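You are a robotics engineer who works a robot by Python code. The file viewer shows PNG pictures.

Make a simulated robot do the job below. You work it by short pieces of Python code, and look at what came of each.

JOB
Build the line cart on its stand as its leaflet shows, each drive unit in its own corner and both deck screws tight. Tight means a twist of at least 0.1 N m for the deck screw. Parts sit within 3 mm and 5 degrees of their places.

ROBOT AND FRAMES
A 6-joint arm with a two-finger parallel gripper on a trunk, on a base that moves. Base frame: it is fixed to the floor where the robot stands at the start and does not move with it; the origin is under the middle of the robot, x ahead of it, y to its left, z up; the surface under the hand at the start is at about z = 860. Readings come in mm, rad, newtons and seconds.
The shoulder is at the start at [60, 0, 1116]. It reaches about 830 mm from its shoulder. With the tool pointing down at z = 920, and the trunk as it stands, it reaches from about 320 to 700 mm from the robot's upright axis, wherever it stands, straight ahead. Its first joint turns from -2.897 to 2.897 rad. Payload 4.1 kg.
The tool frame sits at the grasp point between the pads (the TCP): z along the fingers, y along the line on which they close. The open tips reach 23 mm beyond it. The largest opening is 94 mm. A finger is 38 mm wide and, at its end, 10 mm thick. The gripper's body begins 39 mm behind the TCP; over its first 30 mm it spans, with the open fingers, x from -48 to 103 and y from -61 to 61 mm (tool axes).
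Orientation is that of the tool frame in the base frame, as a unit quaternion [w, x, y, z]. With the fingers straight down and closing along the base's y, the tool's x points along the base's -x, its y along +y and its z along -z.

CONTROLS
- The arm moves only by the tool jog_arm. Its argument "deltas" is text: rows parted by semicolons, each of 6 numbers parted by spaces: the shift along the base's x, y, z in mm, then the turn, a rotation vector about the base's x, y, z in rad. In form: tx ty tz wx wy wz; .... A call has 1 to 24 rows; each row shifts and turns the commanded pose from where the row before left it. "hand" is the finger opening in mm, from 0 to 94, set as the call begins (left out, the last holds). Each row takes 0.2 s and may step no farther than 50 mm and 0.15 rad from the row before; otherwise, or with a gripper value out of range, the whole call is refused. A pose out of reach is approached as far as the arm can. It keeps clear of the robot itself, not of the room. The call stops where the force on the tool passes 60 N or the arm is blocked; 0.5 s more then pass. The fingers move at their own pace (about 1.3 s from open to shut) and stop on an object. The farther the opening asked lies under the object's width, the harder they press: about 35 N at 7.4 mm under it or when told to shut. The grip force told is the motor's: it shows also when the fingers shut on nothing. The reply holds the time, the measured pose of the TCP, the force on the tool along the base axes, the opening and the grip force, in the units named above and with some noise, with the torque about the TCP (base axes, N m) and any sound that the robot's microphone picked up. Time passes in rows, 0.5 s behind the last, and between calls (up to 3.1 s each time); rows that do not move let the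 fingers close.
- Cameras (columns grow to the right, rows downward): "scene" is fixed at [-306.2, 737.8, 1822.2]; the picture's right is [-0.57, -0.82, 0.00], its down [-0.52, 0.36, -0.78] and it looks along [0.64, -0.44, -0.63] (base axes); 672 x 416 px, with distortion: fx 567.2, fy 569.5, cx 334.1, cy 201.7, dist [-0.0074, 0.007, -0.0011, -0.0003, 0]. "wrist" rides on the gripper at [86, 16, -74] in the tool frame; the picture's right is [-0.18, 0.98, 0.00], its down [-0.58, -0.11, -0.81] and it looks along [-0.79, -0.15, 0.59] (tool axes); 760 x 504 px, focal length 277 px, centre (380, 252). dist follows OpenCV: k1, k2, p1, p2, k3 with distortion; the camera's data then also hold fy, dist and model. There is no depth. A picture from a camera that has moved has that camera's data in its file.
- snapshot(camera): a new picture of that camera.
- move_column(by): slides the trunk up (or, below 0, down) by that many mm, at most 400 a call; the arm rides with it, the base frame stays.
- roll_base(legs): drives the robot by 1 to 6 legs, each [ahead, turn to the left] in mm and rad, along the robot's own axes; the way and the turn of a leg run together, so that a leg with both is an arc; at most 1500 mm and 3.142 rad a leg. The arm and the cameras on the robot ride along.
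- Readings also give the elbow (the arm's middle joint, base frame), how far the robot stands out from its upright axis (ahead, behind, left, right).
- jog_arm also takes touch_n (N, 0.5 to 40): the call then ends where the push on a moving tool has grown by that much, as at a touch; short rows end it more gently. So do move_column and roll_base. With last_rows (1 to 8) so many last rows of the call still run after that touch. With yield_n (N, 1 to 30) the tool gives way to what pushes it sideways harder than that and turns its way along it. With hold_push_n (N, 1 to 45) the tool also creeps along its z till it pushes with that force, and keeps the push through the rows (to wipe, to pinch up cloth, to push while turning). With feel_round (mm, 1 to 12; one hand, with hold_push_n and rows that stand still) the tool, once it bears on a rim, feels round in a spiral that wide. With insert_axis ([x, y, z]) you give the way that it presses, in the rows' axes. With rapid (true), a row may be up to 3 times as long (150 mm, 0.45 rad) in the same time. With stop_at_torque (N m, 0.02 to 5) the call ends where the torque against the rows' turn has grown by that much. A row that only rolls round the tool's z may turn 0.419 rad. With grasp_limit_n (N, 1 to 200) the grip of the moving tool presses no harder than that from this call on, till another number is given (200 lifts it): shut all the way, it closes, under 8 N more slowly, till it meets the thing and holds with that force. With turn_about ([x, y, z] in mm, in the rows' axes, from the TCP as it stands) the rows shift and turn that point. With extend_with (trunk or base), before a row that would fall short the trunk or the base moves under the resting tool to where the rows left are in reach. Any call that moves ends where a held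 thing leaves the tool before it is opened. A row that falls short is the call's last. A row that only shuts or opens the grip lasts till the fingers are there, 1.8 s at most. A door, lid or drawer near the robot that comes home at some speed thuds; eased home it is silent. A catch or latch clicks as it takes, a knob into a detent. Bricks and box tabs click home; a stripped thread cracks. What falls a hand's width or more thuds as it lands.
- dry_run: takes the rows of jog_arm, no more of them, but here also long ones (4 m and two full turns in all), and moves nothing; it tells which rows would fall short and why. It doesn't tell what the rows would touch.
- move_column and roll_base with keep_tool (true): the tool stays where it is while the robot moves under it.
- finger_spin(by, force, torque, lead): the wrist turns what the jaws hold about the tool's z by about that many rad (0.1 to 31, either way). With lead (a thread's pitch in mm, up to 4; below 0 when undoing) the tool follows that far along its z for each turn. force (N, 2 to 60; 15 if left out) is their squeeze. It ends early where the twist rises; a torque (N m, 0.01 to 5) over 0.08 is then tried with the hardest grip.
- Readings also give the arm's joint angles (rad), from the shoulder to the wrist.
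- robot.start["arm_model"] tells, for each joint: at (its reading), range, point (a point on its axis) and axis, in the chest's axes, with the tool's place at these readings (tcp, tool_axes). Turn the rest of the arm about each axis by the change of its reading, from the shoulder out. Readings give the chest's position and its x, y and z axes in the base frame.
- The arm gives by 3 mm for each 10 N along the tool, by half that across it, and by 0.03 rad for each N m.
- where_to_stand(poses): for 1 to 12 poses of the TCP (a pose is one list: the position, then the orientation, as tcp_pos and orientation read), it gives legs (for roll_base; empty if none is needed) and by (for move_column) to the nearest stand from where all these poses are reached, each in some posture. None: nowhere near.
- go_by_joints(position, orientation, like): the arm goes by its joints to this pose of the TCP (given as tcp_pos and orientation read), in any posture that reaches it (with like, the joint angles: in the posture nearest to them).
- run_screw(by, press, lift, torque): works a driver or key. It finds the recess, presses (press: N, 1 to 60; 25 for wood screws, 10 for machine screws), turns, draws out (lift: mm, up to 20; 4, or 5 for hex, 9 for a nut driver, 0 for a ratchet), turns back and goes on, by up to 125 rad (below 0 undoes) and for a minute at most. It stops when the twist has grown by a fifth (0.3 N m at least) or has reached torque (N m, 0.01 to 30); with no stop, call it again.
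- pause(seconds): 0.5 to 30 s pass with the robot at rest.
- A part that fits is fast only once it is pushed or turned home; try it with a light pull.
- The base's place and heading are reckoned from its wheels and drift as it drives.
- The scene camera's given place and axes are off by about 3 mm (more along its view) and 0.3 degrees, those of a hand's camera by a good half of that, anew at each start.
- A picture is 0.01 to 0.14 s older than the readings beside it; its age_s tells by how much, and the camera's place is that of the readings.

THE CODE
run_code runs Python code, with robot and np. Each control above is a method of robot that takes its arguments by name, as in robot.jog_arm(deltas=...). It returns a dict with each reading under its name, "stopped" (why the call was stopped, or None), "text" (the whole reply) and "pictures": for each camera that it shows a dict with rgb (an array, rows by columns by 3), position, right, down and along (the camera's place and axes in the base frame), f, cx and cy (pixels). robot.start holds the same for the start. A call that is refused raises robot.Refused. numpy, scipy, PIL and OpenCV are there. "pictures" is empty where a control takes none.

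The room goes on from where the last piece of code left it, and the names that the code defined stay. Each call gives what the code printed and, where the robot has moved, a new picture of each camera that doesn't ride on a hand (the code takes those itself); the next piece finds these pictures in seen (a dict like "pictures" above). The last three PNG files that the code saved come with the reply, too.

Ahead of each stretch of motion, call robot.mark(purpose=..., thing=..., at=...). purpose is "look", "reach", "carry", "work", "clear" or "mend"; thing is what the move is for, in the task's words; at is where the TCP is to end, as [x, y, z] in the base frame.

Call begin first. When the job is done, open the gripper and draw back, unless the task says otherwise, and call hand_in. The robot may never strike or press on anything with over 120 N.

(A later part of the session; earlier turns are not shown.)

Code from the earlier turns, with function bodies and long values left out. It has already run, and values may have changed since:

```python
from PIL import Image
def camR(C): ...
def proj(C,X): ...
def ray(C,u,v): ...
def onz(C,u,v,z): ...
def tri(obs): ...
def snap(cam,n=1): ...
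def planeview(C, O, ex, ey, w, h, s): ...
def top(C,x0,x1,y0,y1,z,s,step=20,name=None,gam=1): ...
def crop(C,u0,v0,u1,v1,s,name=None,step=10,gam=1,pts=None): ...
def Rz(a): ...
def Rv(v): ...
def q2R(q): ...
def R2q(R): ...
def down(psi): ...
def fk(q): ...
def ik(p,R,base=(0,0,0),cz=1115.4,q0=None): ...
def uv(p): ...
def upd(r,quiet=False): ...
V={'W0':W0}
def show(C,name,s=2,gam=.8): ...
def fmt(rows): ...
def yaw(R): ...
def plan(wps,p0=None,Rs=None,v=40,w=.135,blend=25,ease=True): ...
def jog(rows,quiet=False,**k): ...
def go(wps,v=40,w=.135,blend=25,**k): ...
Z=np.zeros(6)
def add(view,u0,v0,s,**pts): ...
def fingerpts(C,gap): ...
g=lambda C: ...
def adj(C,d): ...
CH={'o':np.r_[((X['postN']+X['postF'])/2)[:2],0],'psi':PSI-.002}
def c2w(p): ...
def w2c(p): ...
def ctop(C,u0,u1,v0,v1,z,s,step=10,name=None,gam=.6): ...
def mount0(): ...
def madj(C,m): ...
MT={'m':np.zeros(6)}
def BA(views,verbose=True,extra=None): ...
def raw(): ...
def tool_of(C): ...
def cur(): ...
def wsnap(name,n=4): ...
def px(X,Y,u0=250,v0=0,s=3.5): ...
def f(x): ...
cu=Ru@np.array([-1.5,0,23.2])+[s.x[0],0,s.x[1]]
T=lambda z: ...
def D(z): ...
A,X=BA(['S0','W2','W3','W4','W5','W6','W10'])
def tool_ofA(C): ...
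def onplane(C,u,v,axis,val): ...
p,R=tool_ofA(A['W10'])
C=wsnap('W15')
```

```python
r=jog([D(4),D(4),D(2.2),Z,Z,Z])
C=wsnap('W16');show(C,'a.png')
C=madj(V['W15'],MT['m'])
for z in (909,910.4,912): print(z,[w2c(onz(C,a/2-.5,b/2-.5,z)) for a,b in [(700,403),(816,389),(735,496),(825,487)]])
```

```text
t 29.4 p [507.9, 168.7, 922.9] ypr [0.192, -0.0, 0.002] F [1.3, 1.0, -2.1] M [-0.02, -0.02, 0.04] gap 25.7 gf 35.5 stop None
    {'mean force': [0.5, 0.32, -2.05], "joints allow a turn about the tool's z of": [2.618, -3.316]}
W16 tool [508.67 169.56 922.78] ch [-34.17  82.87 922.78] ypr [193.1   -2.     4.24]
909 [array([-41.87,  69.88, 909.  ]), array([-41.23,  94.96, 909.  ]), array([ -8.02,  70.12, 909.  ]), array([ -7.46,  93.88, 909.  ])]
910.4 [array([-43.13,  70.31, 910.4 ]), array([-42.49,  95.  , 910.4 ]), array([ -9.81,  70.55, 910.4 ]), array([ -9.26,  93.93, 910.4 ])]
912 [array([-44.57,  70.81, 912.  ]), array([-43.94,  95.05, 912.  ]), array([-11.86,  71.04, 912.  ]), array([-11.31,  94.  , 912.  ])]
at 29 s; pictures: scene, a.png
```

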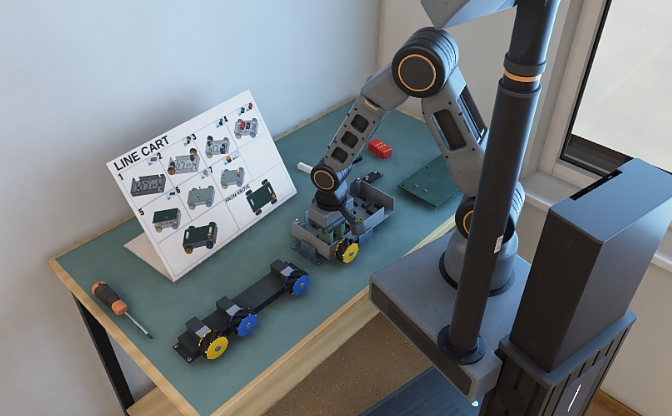

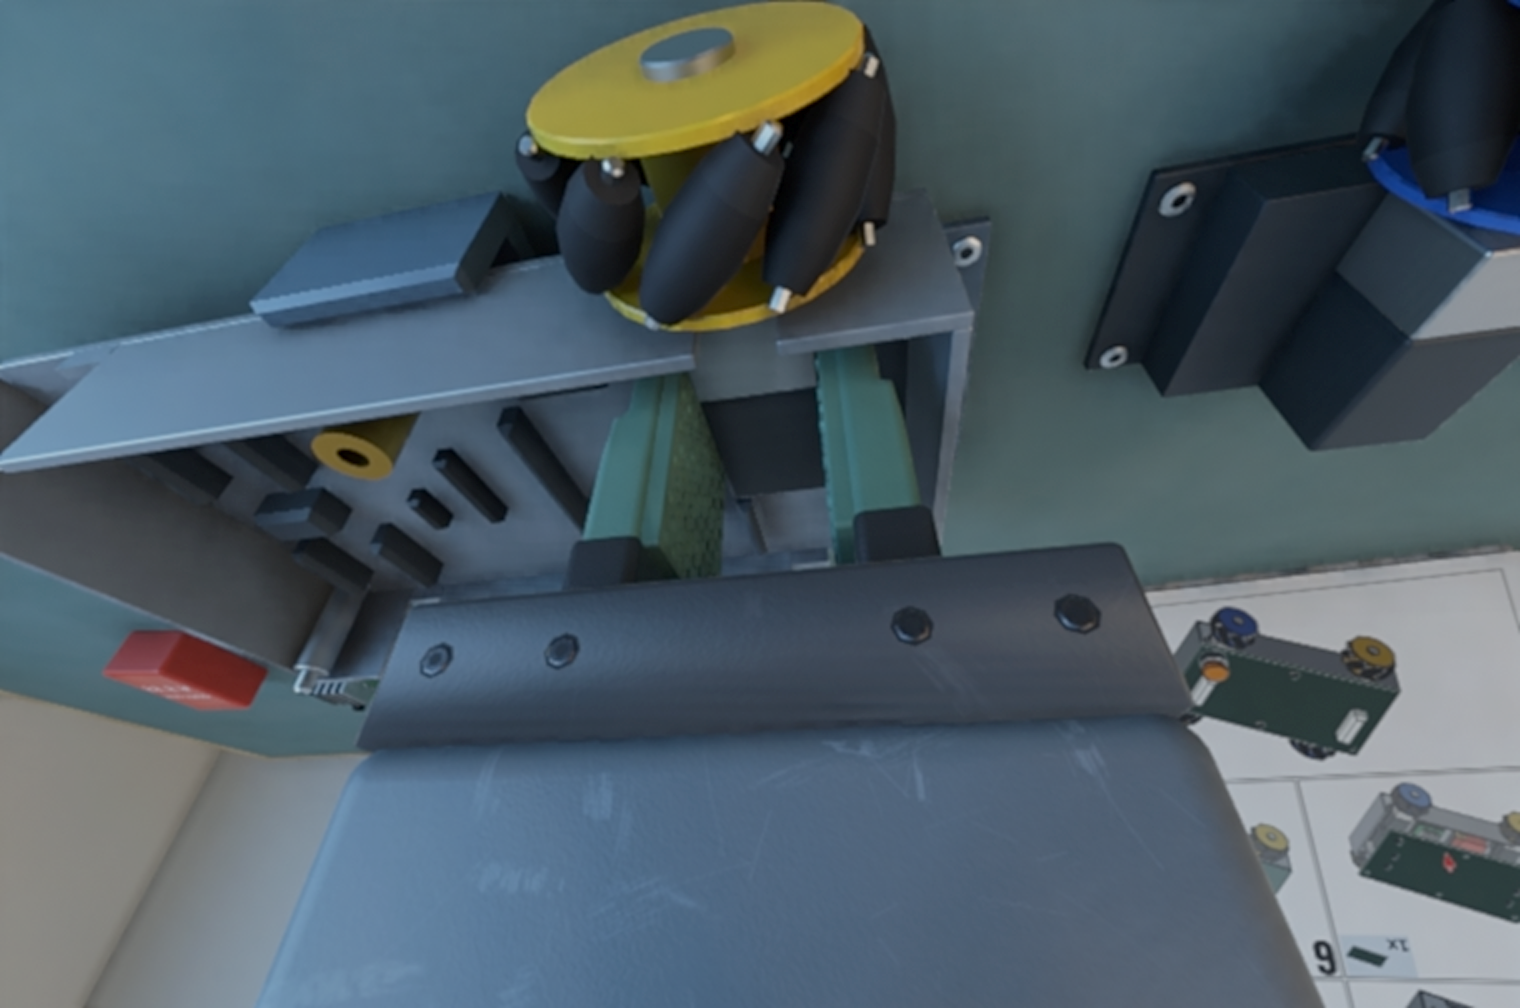

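```python
sh=Rz(CH['psi'])@np.array([.5,0,0])
jog([np.r_[sh[:2],7,0,0,0],D(8)])
r=jog([D(-4)]*5,touch_n=10)
C=wsnap('W17')
r=jog([D(-2.5)]*4+[Z,Z]); print(r['text'])
C=wsnap('W18');show(C,'a.png')
r=jog([D(5),D(4),D(1.5),D(1),D(1),Z,Z,Z])
C=wsnap('W19');show(C,'b.png')
```

```text
t 30.2 p [508.3, 169.9, 939.7] ypr [0.192, -0.0, 0.002] F [0.4, 0.6, -1.6] M [0.03, -0.01, 0.01] gap 25.7 gf 35.1 stop None
    {"joints allow a turn about the tool's z of": [2.618, -3.316]}
t 31.5 p [509.7, 169.4, 922.6] ypr [0.192, -0.0, 0.004] F [-1.4, -0.1, 10.0] M [-0.08, 0.04, -0.03] gap 25.7 gf 34.7 stop None
    {"joints allow a turn about the tool's z of": [2.618, -3.316]}
W17 tool [509.97 170.   923.58] ch [-32.81  83.04 923.58] ypr [191.5    1.89   3.81]
t 32.8 p [510.3, 170.4, 920.4] ypr [0.192, 0.0, 0.0] F [-1.4, -5.8, 29.2] M [-0.18, 0.15, 0.0] gap 25.7 gf 35.0 stop None
    {'mean force': [-0.93, -5.42, 28.64], "joints allow a turn about the tool's z of": [2.618, -3.316]}
t: 32.8
tcp_pos: [510.3, 170.4, 920.4]
orientation: [0.0, -0.096, 0.995, 0.0]
contact_force: [-1.4, -5.8, 29.2]
mean force: [-0.93, -5.42, 28.64]
moment: [-0.18, 0.15, 0.0]
finger_gap: 25.7
gripper_force: 35.0
joint angles: [-0.522, 0.431, 0.0, 2.258, 0.002, 0.454, 0.326]
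elbow: [356.4, 81.5, 1382.8]
joints allow a turn about the tool's z of: [2.618, -3.316]
trunk travel left (down, up): [-546.0, 44.0]
robot x, y, heading: [149.8, 0.8, -0.003]
stands out: [412.0, 255.0, 275.0, 268.0]
chest position: [151.6, -1.2, 1116.5]
chest axes: [[1.0, -0.0023, 0.0013], [0.0023, 1.0, 0.0009], [-0.0013, -0.0009, 1.0]]
W18 tool [508.91 169.59 921.24] ch [-33.93  82.84 921.24] ypr [191.12  -0.01   1.81]
t 34.5 p [510.0, 170.3, 922.2] ypr [0.192, -0.0, 0.002] F [0.0, -0.2, -2.6] M [0.0, 0.0, -0.01] gap 25.7 gf 35.1 stop None
    {'mean force': [0.09, -0.28, -1.71], "joints allow a turn about the tool's z of": [2.618, -3.316]}
W19 tool [509.73 169.81 921.77] ch [-33.08  82.9  921.77] ypr [193.72  -0.24   2.56]
at 35 s; pictures: scene, a.png, b.png
```

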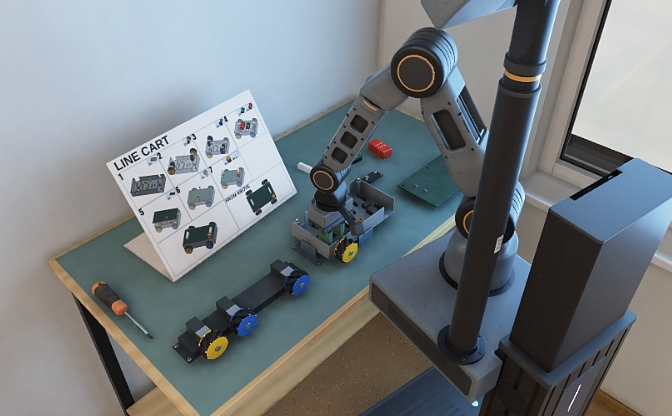

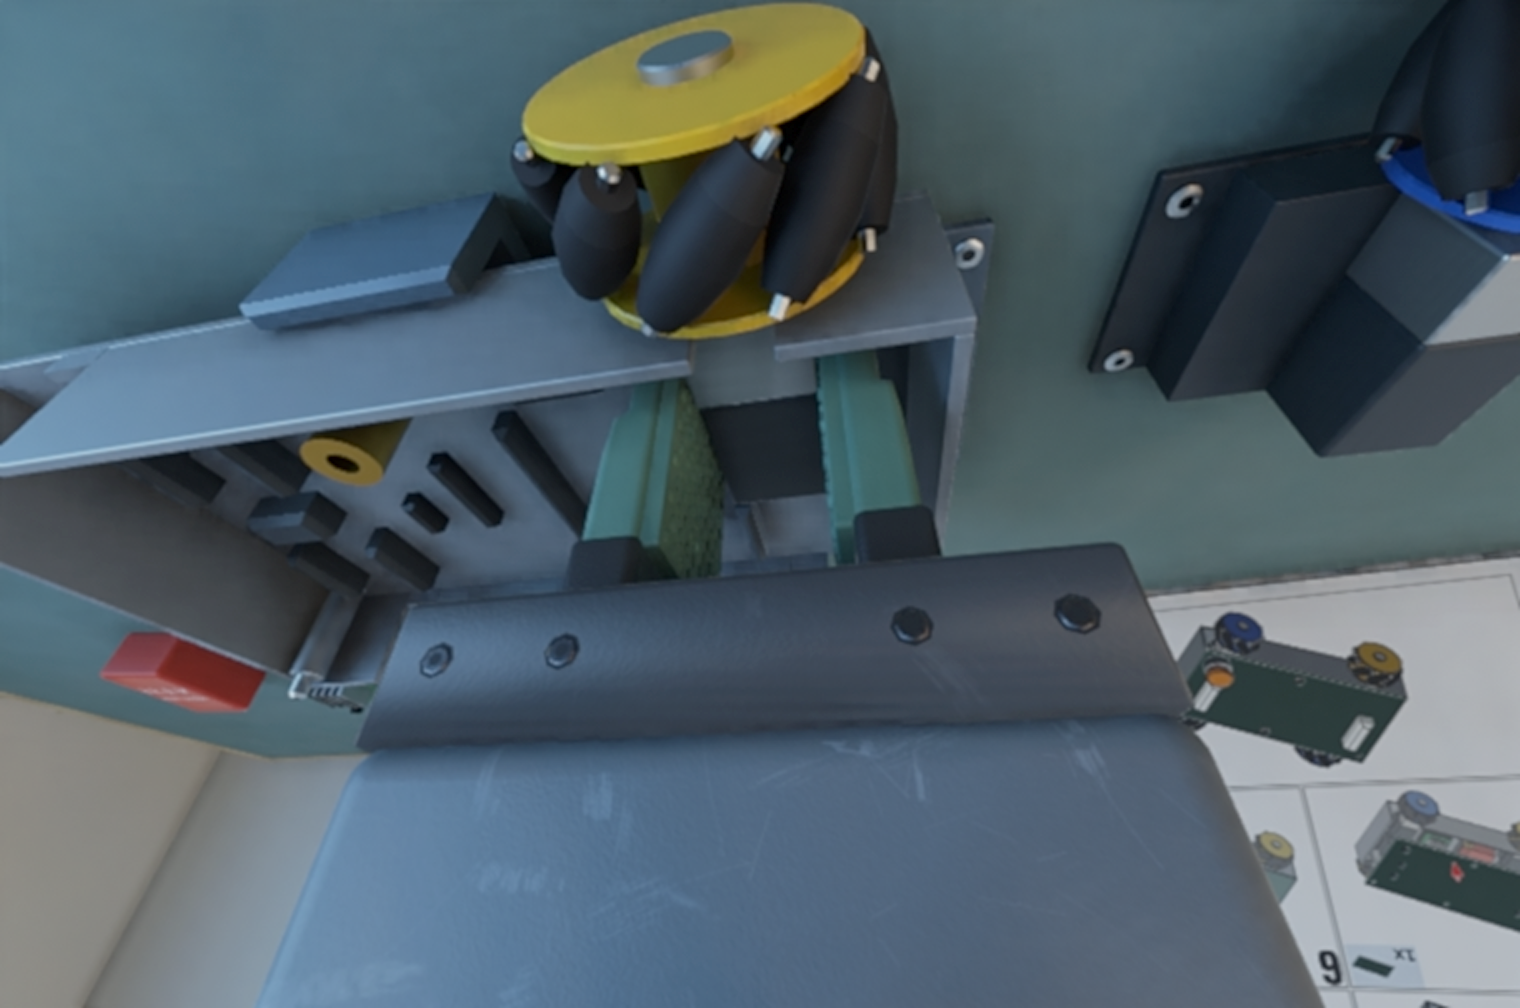

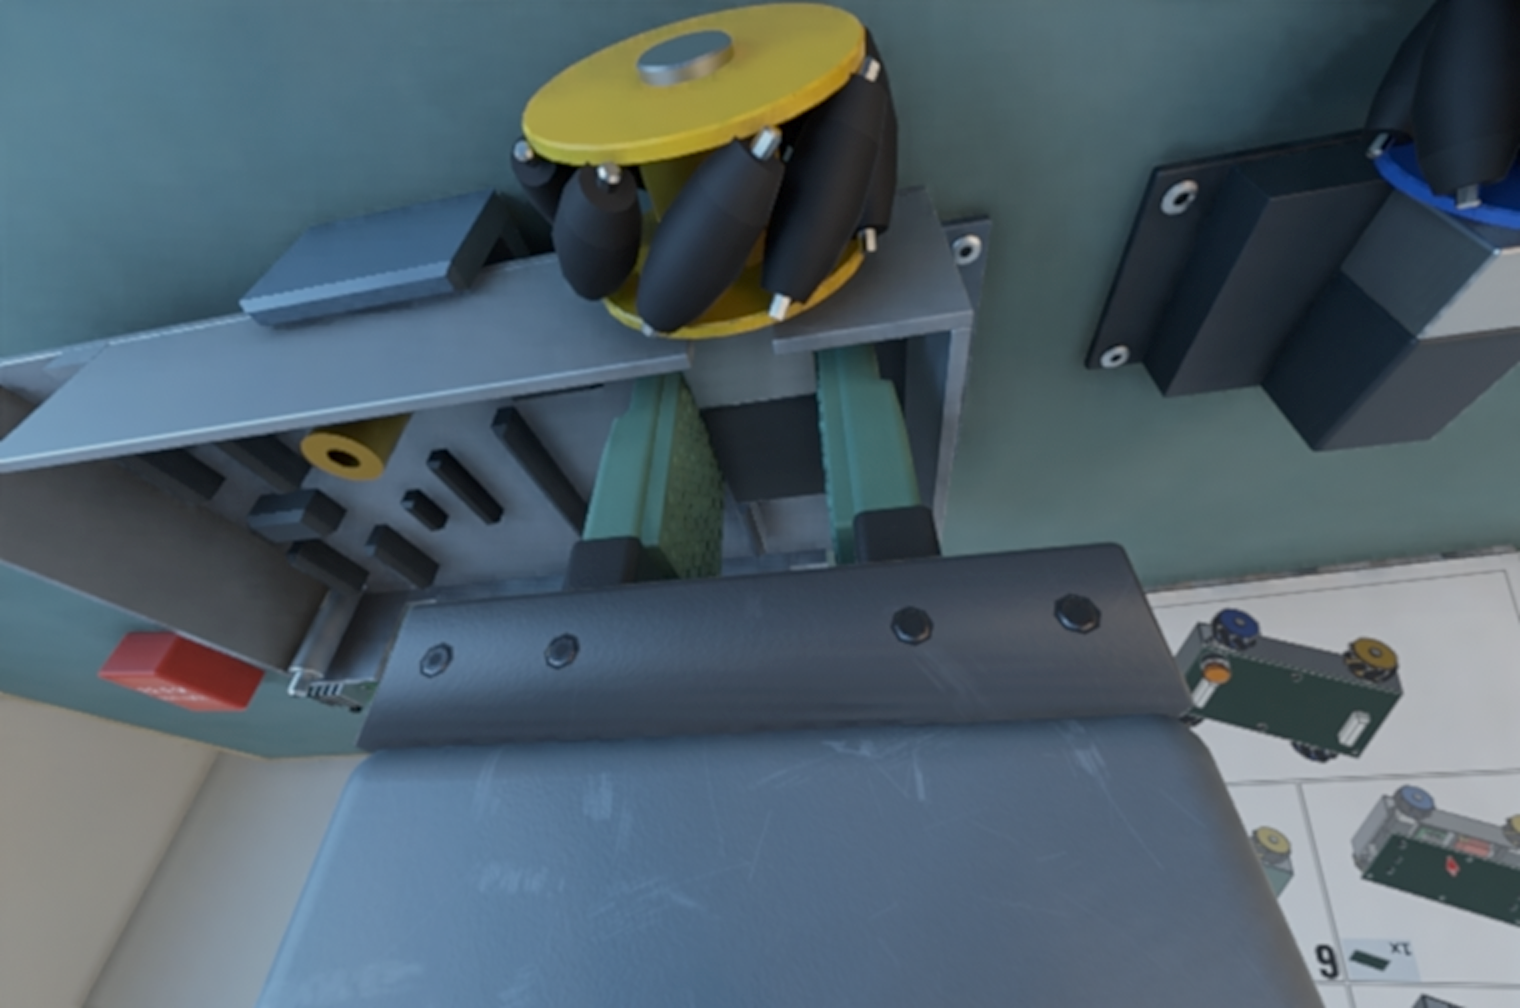

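```python
robot.mark(purpose='clear',thing='yellow drive unit',at=c2w([-33.5,82.7,965]).round(1).tolist())
jog([D(-.7),Z],hand=35)
p,R=cur()
jog([D(14),D(26)])
Y1=c2w([-15.2,454.7,918])
robot.mark(purpose='reach',thing='second yellow drive unit',at=Y1.round(1).tolist())
a=c2w([-33.5,82.7,963]);b=c2w([-15.2,454.7,962])
rows=plan([((a+b)/2+[0,0,14],down(.194+np.pi/2)),(b,down(.194+np.pi))],w=.148,blend=120)
print(len(rows))
jog(rows+[Z],hand=42)
C=wsnap('W20');show(C,'a.png')
ctop(C,-90,30,340,500,905.2,7,name='b.png')
```

```text
t 35.5 p [509.4, 169.1, 920.8] ypr [0.192, -0.0, 0.002] F [0.5, 0.3, 0.8] M [0.02, -0.02, 0.0] gap 34.5 gf 0.1 stop None
    {"joints allow a turn about the tool's z of": [2.618, -3.316]}
t 36.4 p [508.7, 169.0, 961.3] ypr [0.192, -0.002, 0.002] F [0.5, 0.3, 0.0] M [-0.02, 0.01, 0.0] gap 34.5 gf 0.1 stop None
    {"joints allow a turn about the tool's z of": [2.618, -3.316]}
23
t 41.7 p [458.1, 538.6, 963.0] ypr [-2.941, 0.004, 0.002] F [0.0, 0.1, 0.8] M [0.01, -0.02, 0.03] gap 41.6 gf 0.0 stop None
    {"joints allow a turn about the tool's z of": [5.061, -0.698]}
W20 tool [455.13 538.   963.3 ] ch [-16.42 454.75 963.3 ] ypr [-2939.41     2.99     1.28]
at 42 s; pictures: scene, a.png, b.png
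```

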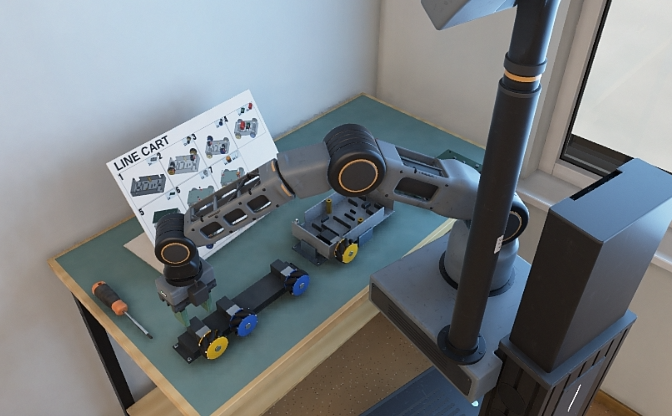

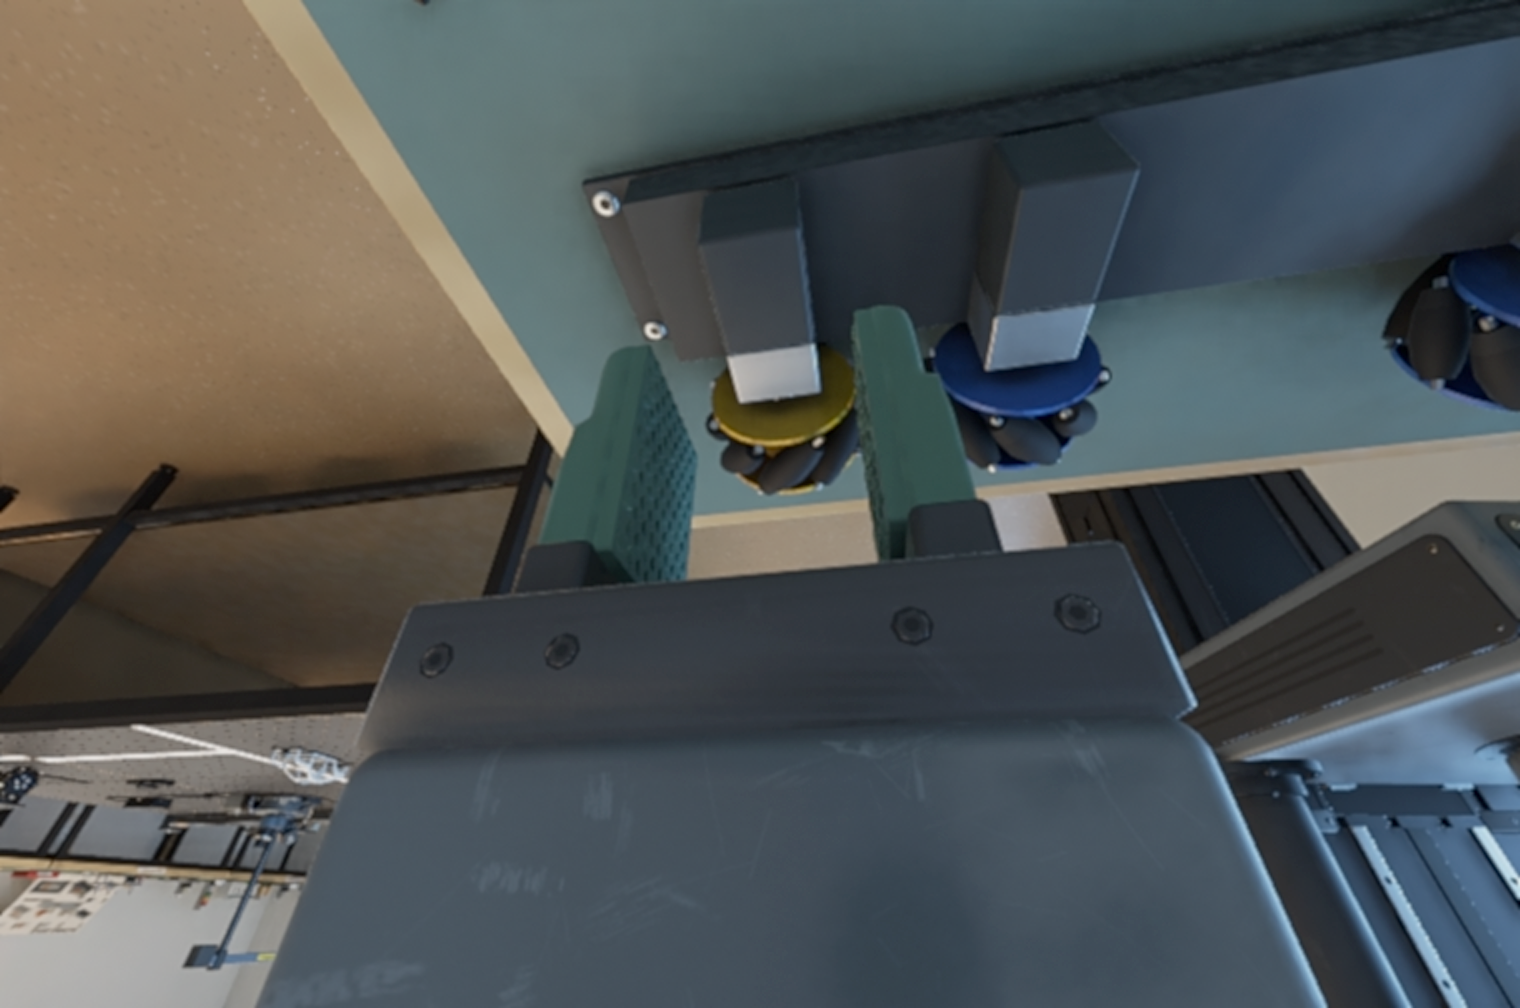

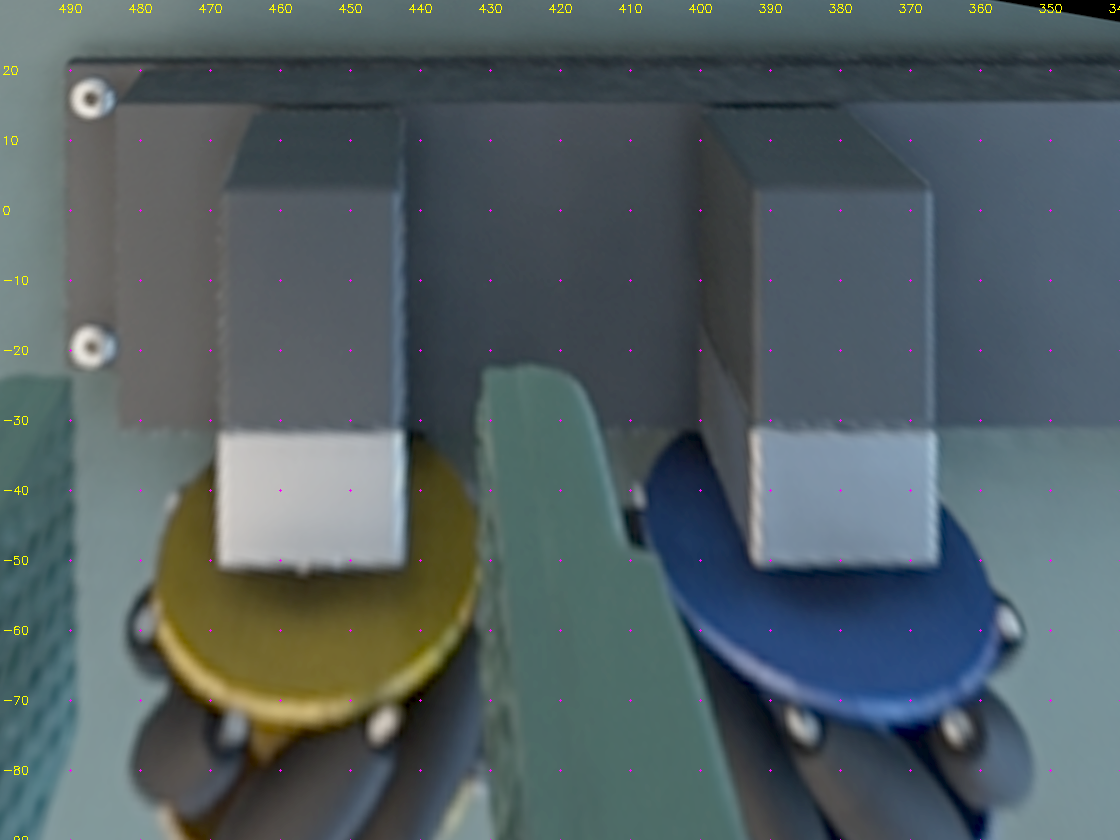

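```python
go([(c2w([-17.0,455.6,918.2]),down(.192+np.pi))],v=18)
jog([Z],hand=0)
C=wsnap('W21');show(C,'a.png')
ctop(C,-90,30,340,500,905.5,7,name='b.png')
```

```text
t 42.8 p [458.0, 539.6, 916.3] ypr [-2.951, 0.002, 0.0] F [0.7, -0.5, -0.5] M [-0.01, 0.01, -0.02] gap 41.6 gf 0.2 stop None
    {"joints allow a turn about the tool's z of": [5.061, -0.698]}
t 44.0 p [458.1, 539.6, 916.3] ypr [-2.953, 0.0, -0.002] F [0.2, -1.0, 0.3] M [-0.02, -0.02, 0.0] gap 25.8 gf 35.1 stop None
    {'mean force': [0.08, 0.2, 0.28], "joints allow a turn about the tool's z of": [5.061, -0.698]}
W21 tool [455.32 540.79 915.73] ch [-15.7  457.45 915.73] ypr [-2950.11    -2.03    -2.51]
at 44 s; pictures: scene, a.png, b.png
```

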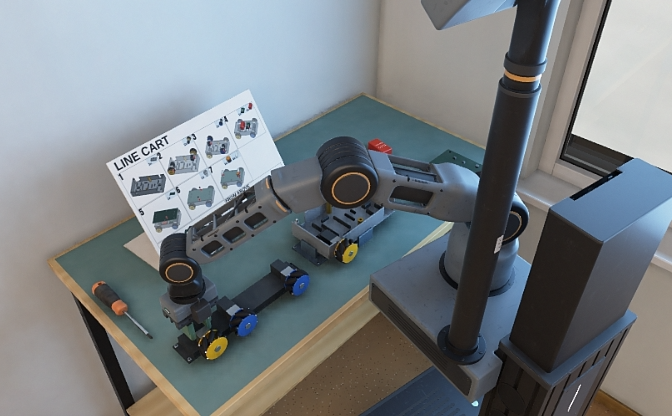

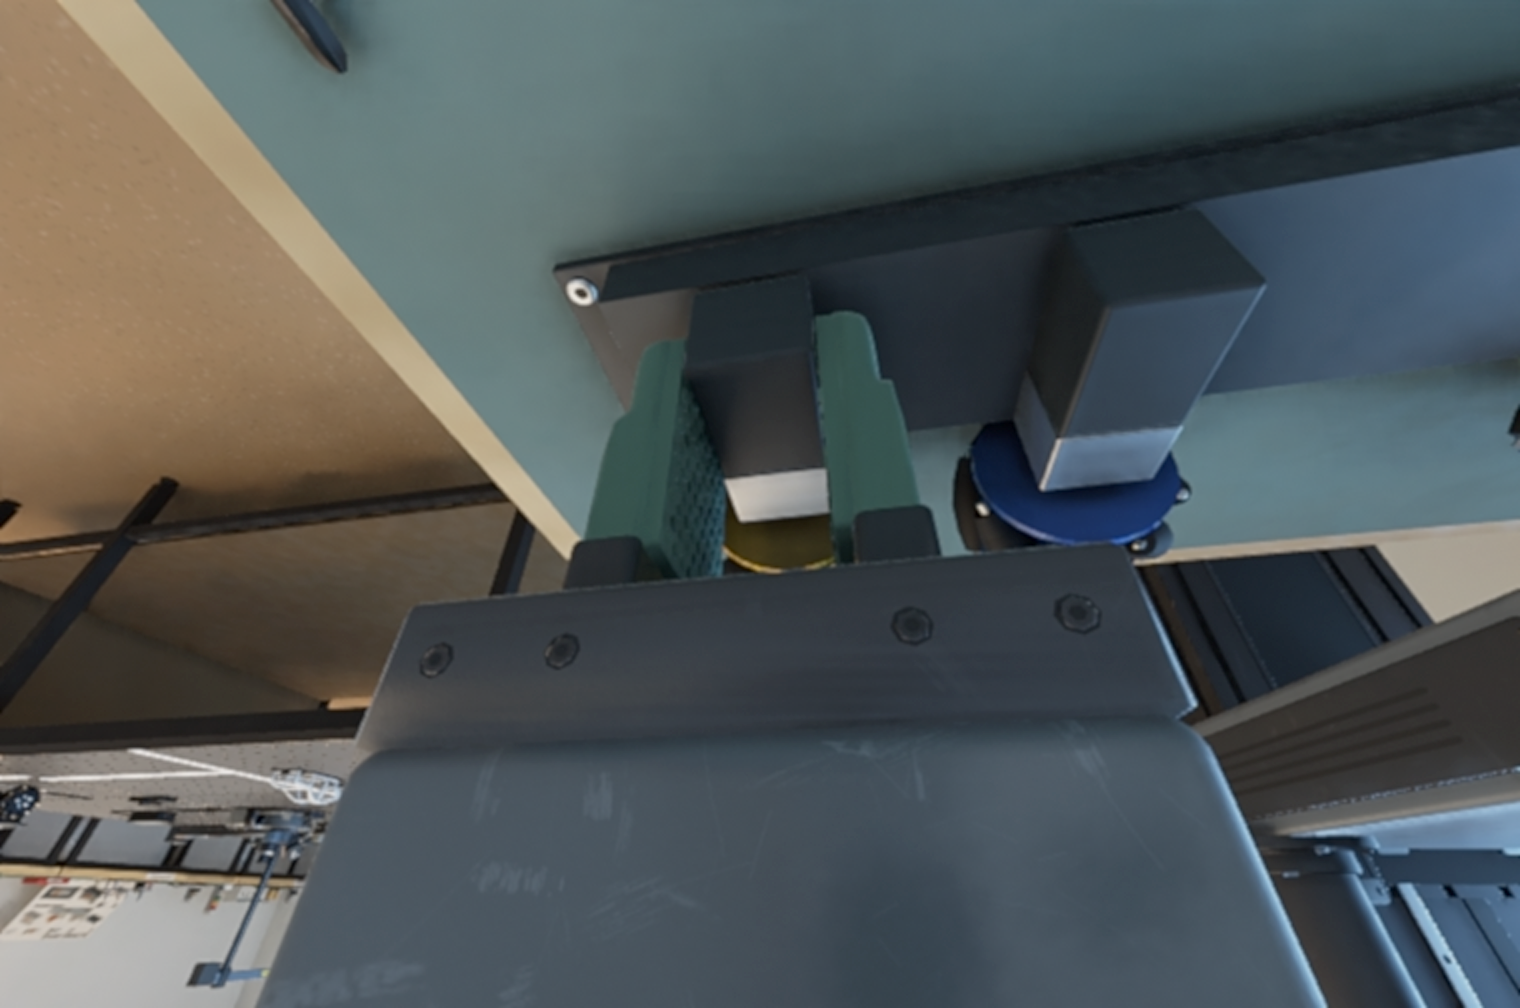

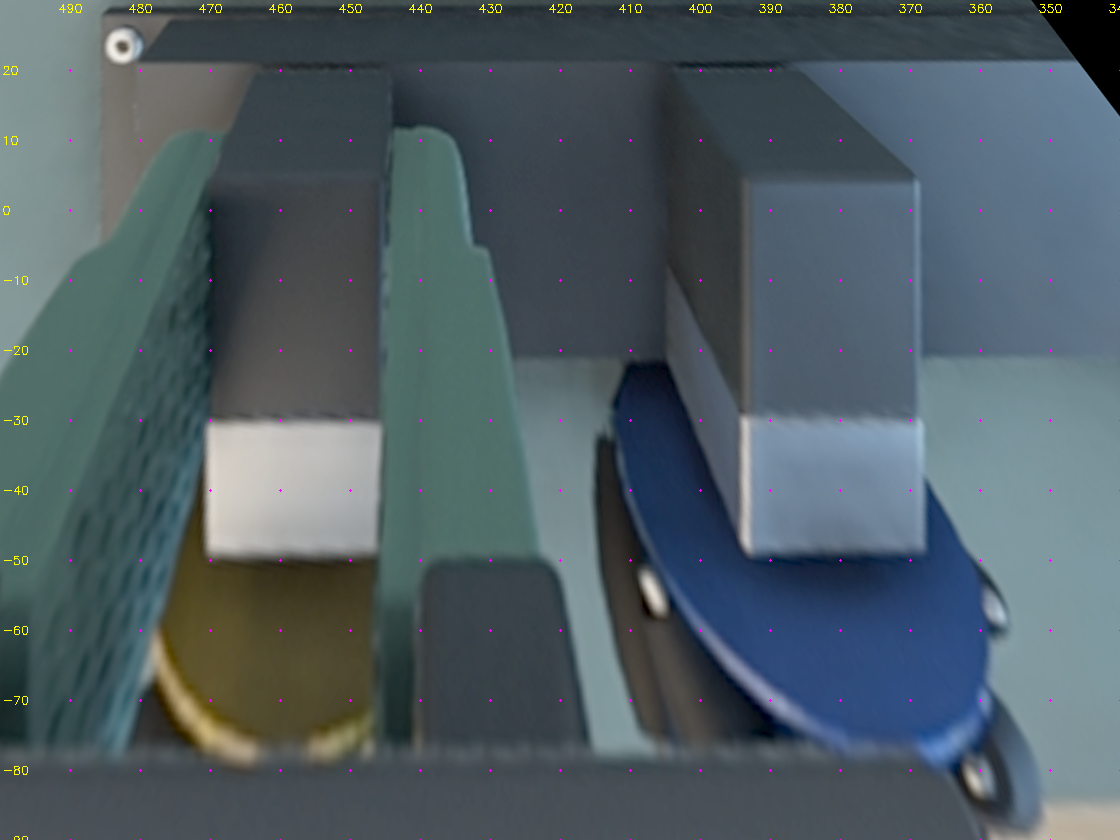

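```python
robot.mark(purpose='carry',thing='second yellow drive unit',at=c2w([27.2,-82.3,921]).round(1).tolist())
p,R=cur()
a=p+[0,0,88];b=c2w([27.2,-82.3,1002])
rows=plan([(a,None),((a+b)/2,down(.194+np.pi/2)),(b,down(.194)),(b-[0,0,20],None)],v=36,w=.148,blend=14)
jog(rows+[Z])
C=wsnap('W22');show(C,'a.png')
ctop(C,-70,75,-125,125,923.2,6,name='b.png')
ctop(C,-70,75,-125,125,884.4,6,name='c.png')
```

```text
t 50.1 p [600.7, 17.4, 983.4] ypr [0.194, 0.002, -0.004] F [0.2, -0.1, -2.0] M [0.0, 0.01, 0.02] gap 25.8 gf 35.0 stop None
    {"joints allow a turn about the tool's z of": [3.142, -2.793]}
W22 tool [601.25  17.06 983.66] ch [ 27.61 -84.5  983.66] ypr [195.09   1.69  -0.42]
at 50 s; pictures: scene, a.png, b.png, c.png
```

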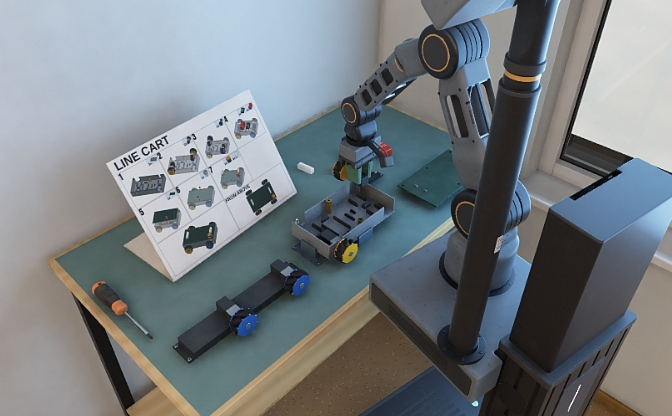

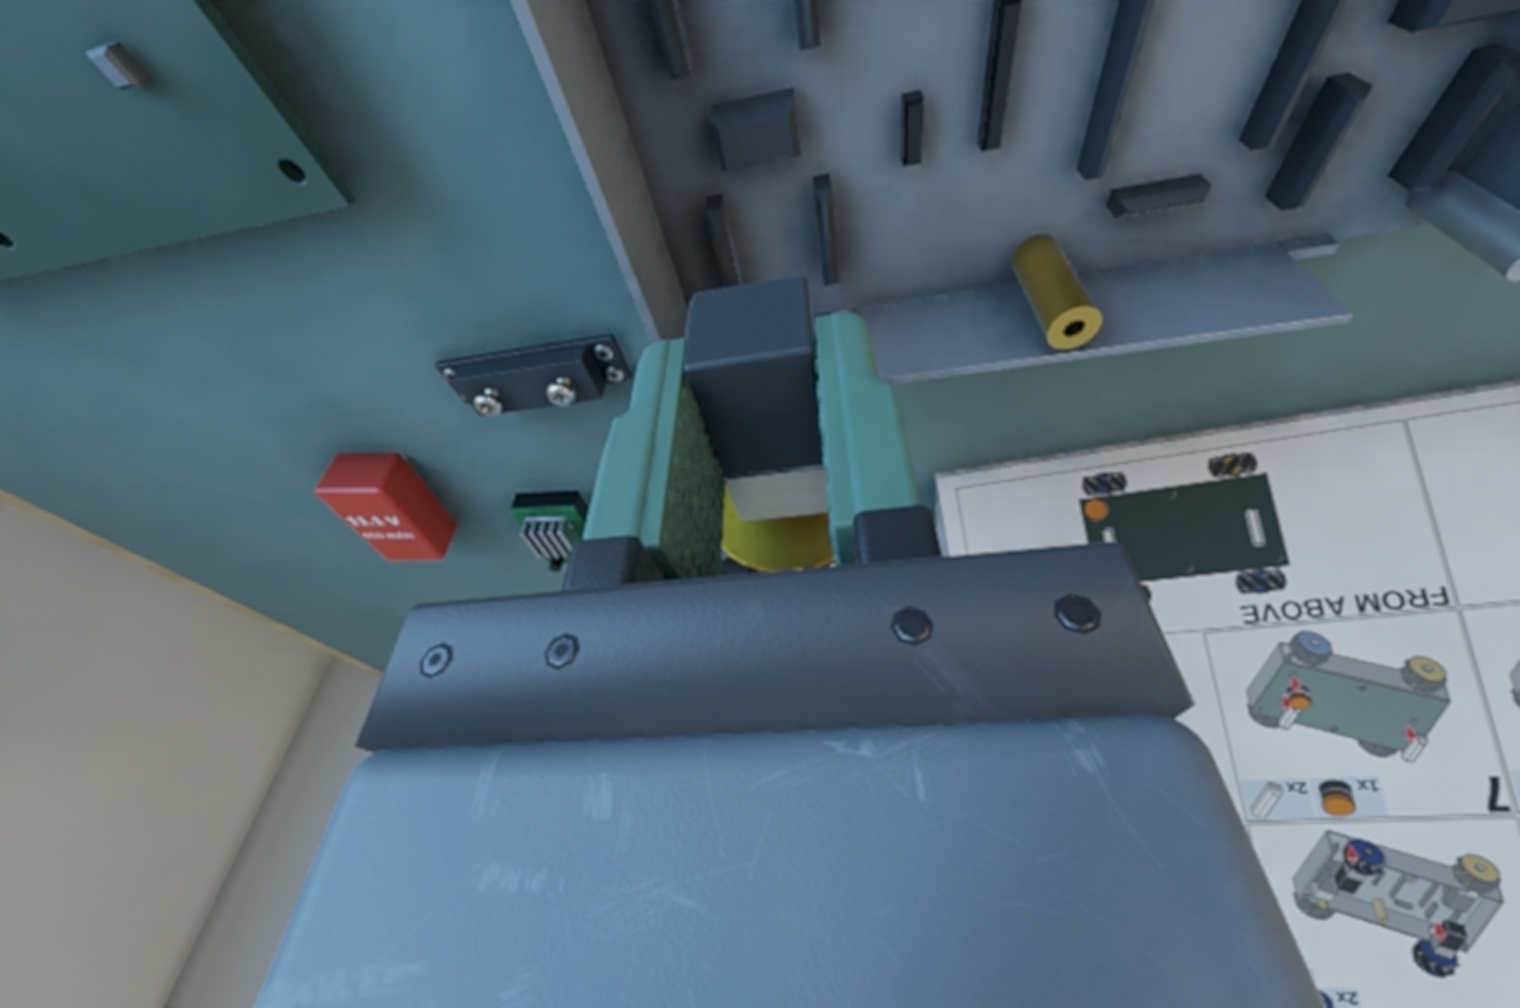

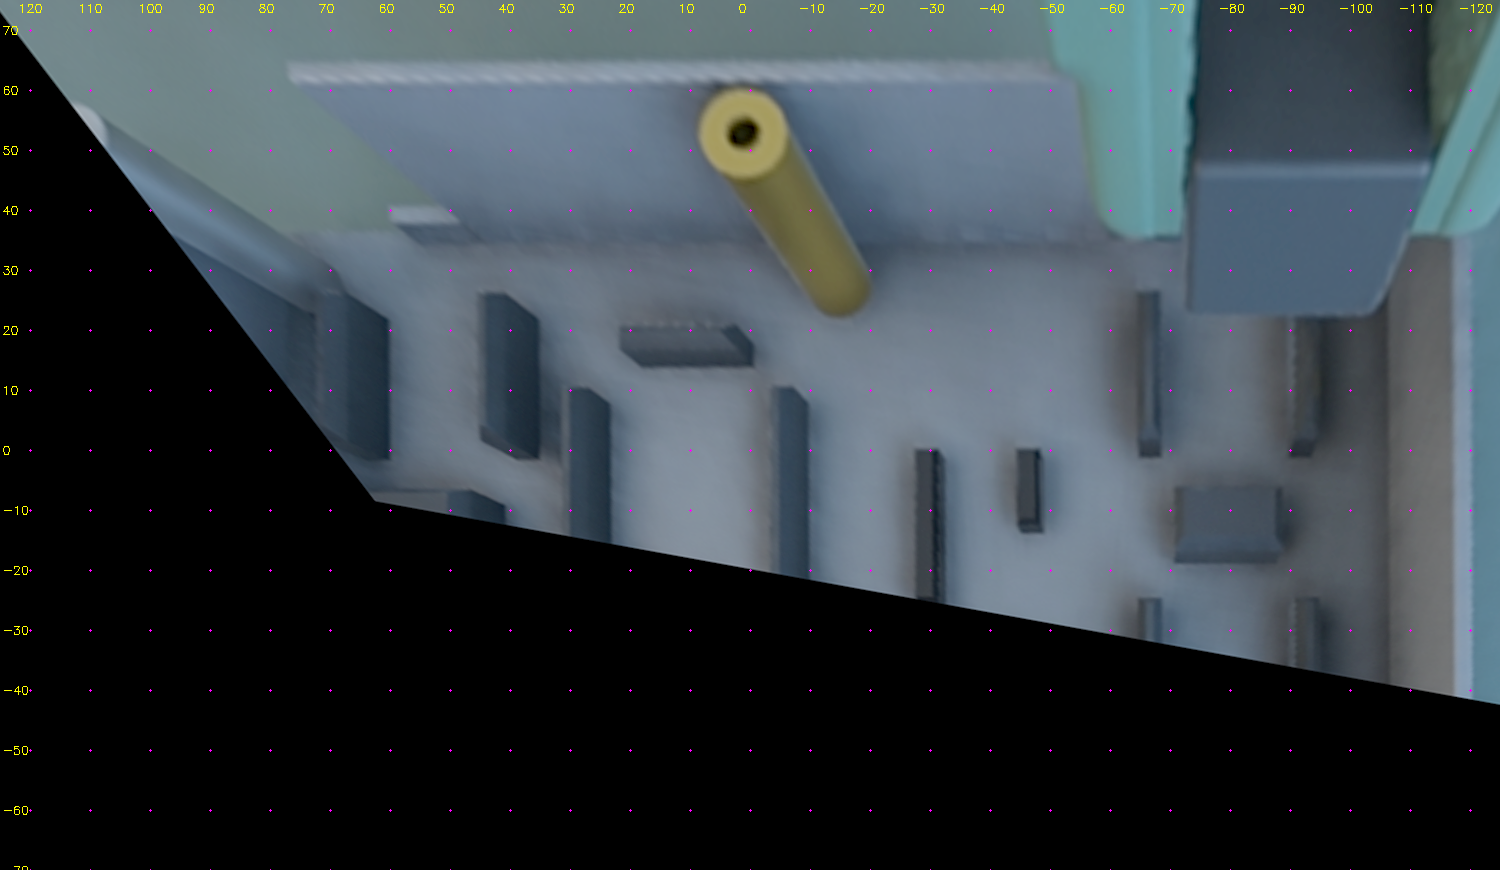

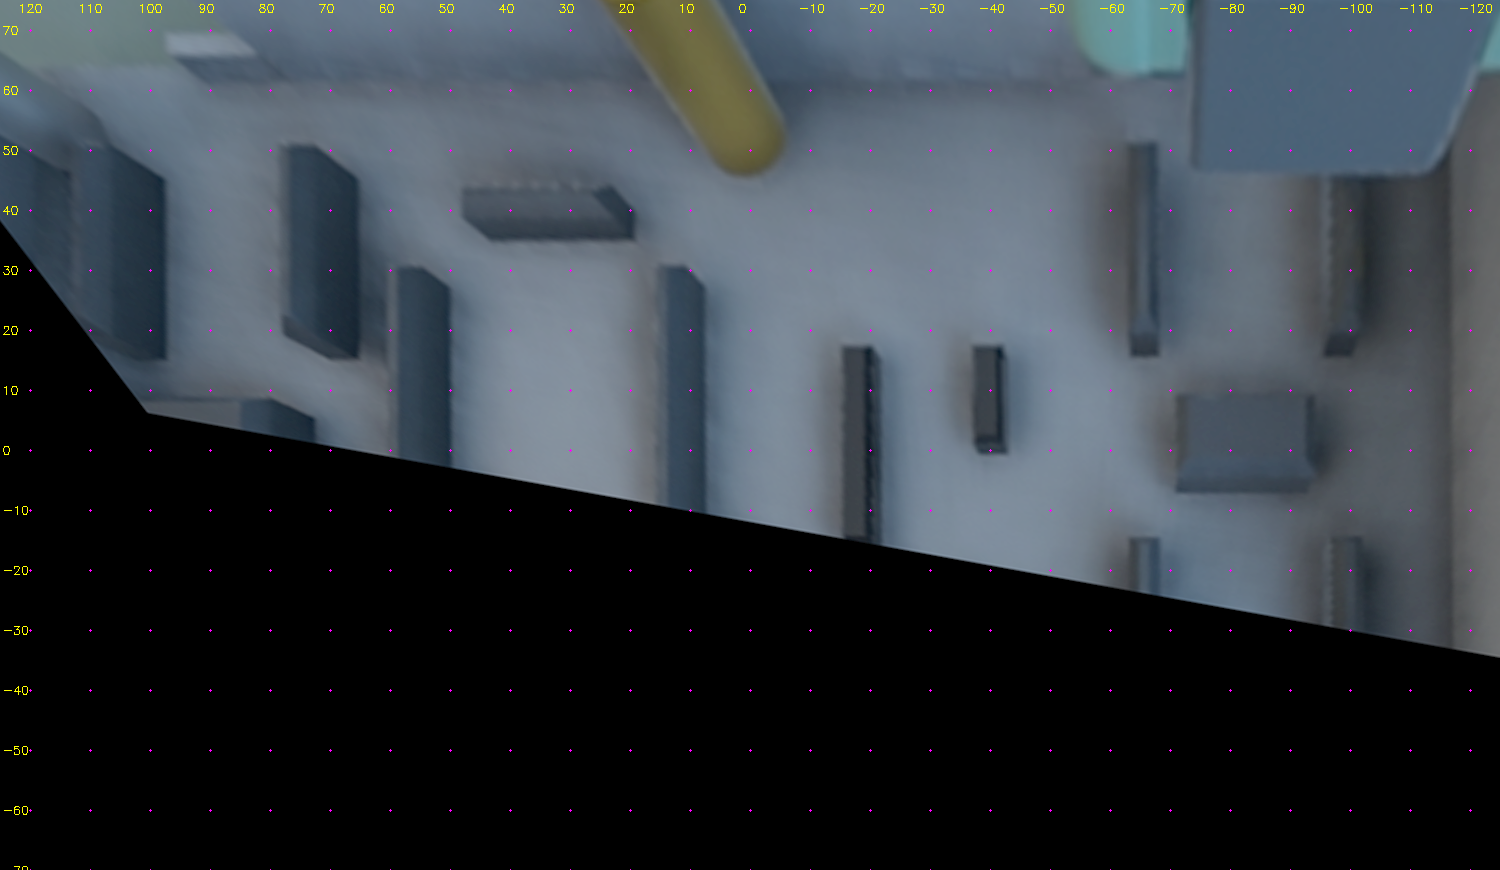

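```python
jog(plan([(c2w([26.5,-82.0,963]),down(.195))],v=10)+[Z])
C=wsnap('W23')
a=ctop(C,-30,75,-125,25,923.2,5);b=ctop(C,-30,75,-125,25,884.4,5)
Image.fromarray(np.hstack([a,b])).save('a.png')
```

```text
t 51.2 p [601.2, 19.4, 962.5] ypr [0.194, 0.002, -0.004] F [0.0, -0.4, -1.8] M [-0.03, 0.02, -0.01] gap 25.8 gf 35.6 stop None
    {"joints allow a turn about the tool's z of": [3.142, -2.793]}
W23 tool [601.56  19.48 962.67] ch [ 28.37 -82.18 962.67] ypr [193.32   1.76  -2.02]
at 51 s; pictures: scene, a.png
```

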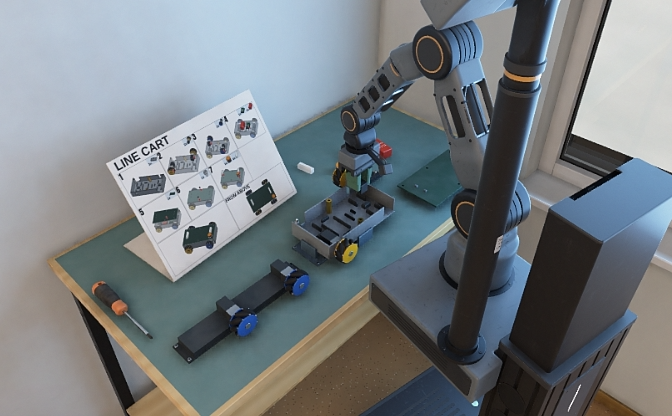

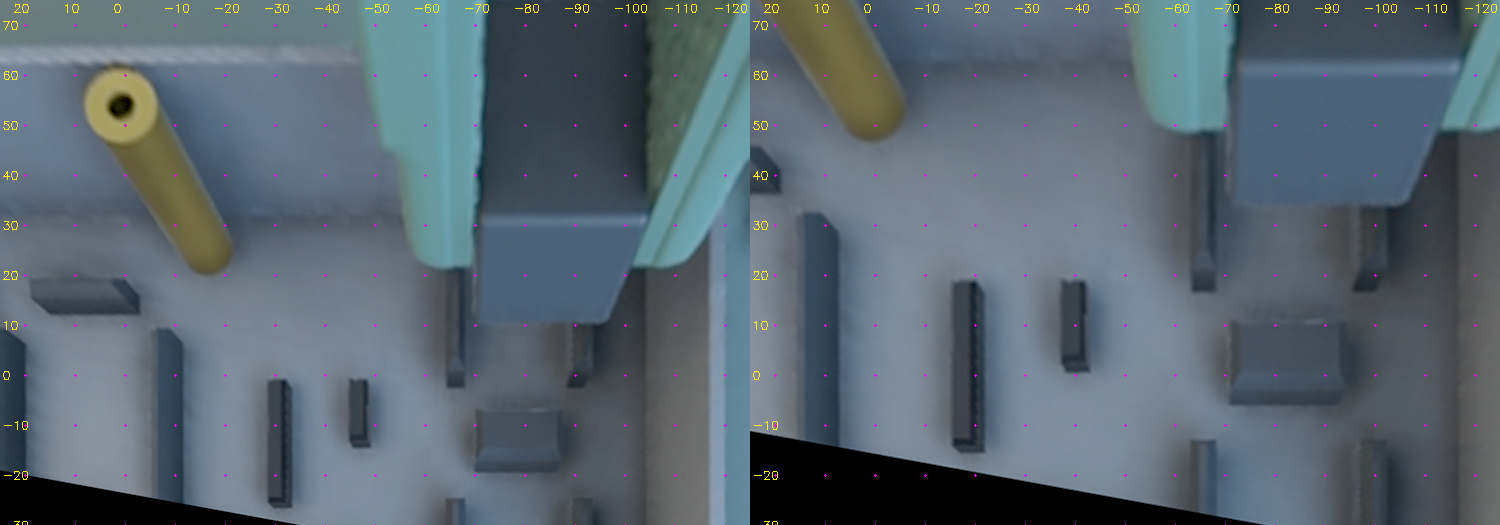

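```python
def Dc(u,v,z,yaw=0): return np.r_[Rz(CH['psi'])@np.array([u,v,z]),0,0,yaw]
r=jog([Dc(-1,.2,-1)]+[D(-5)]*7+[D(-3)]*3,touch_n=5)
C=wsnap('W24');show(C,'a.png')
```

```text
t 54.1 p [600.3, 20.4, 921.6] ypr [0.194, 0.0, -0.004] F [-0.6, 0.5, -0.3] M [0.01, 0.02, 0.0] gap 25.8 gf 34.9 stop stopped in row 11: the force on the tool changed by as much as was asked; the commanded pose now lies on the row's line, as far along as the tool got
    {"joints allow a turn about the tool's z of": [3.142, -2.793], 'stopped in row 11': "the force on the tool changed by as much as was asked; the commanded pose now lies on the row's line, as far along as the tool got"}
STOPPED stopped in row 11: the force on the tool changed by as much as was asked; the commanded pose now lies on the row's line, as far along as the tool got
W24 tool [600.15  21.49 920.52] ch [ 27.37 -79.94 920.52] ypr [194.57   0.73  -3.08]
at 54 s; pictures: scene, a.png
```

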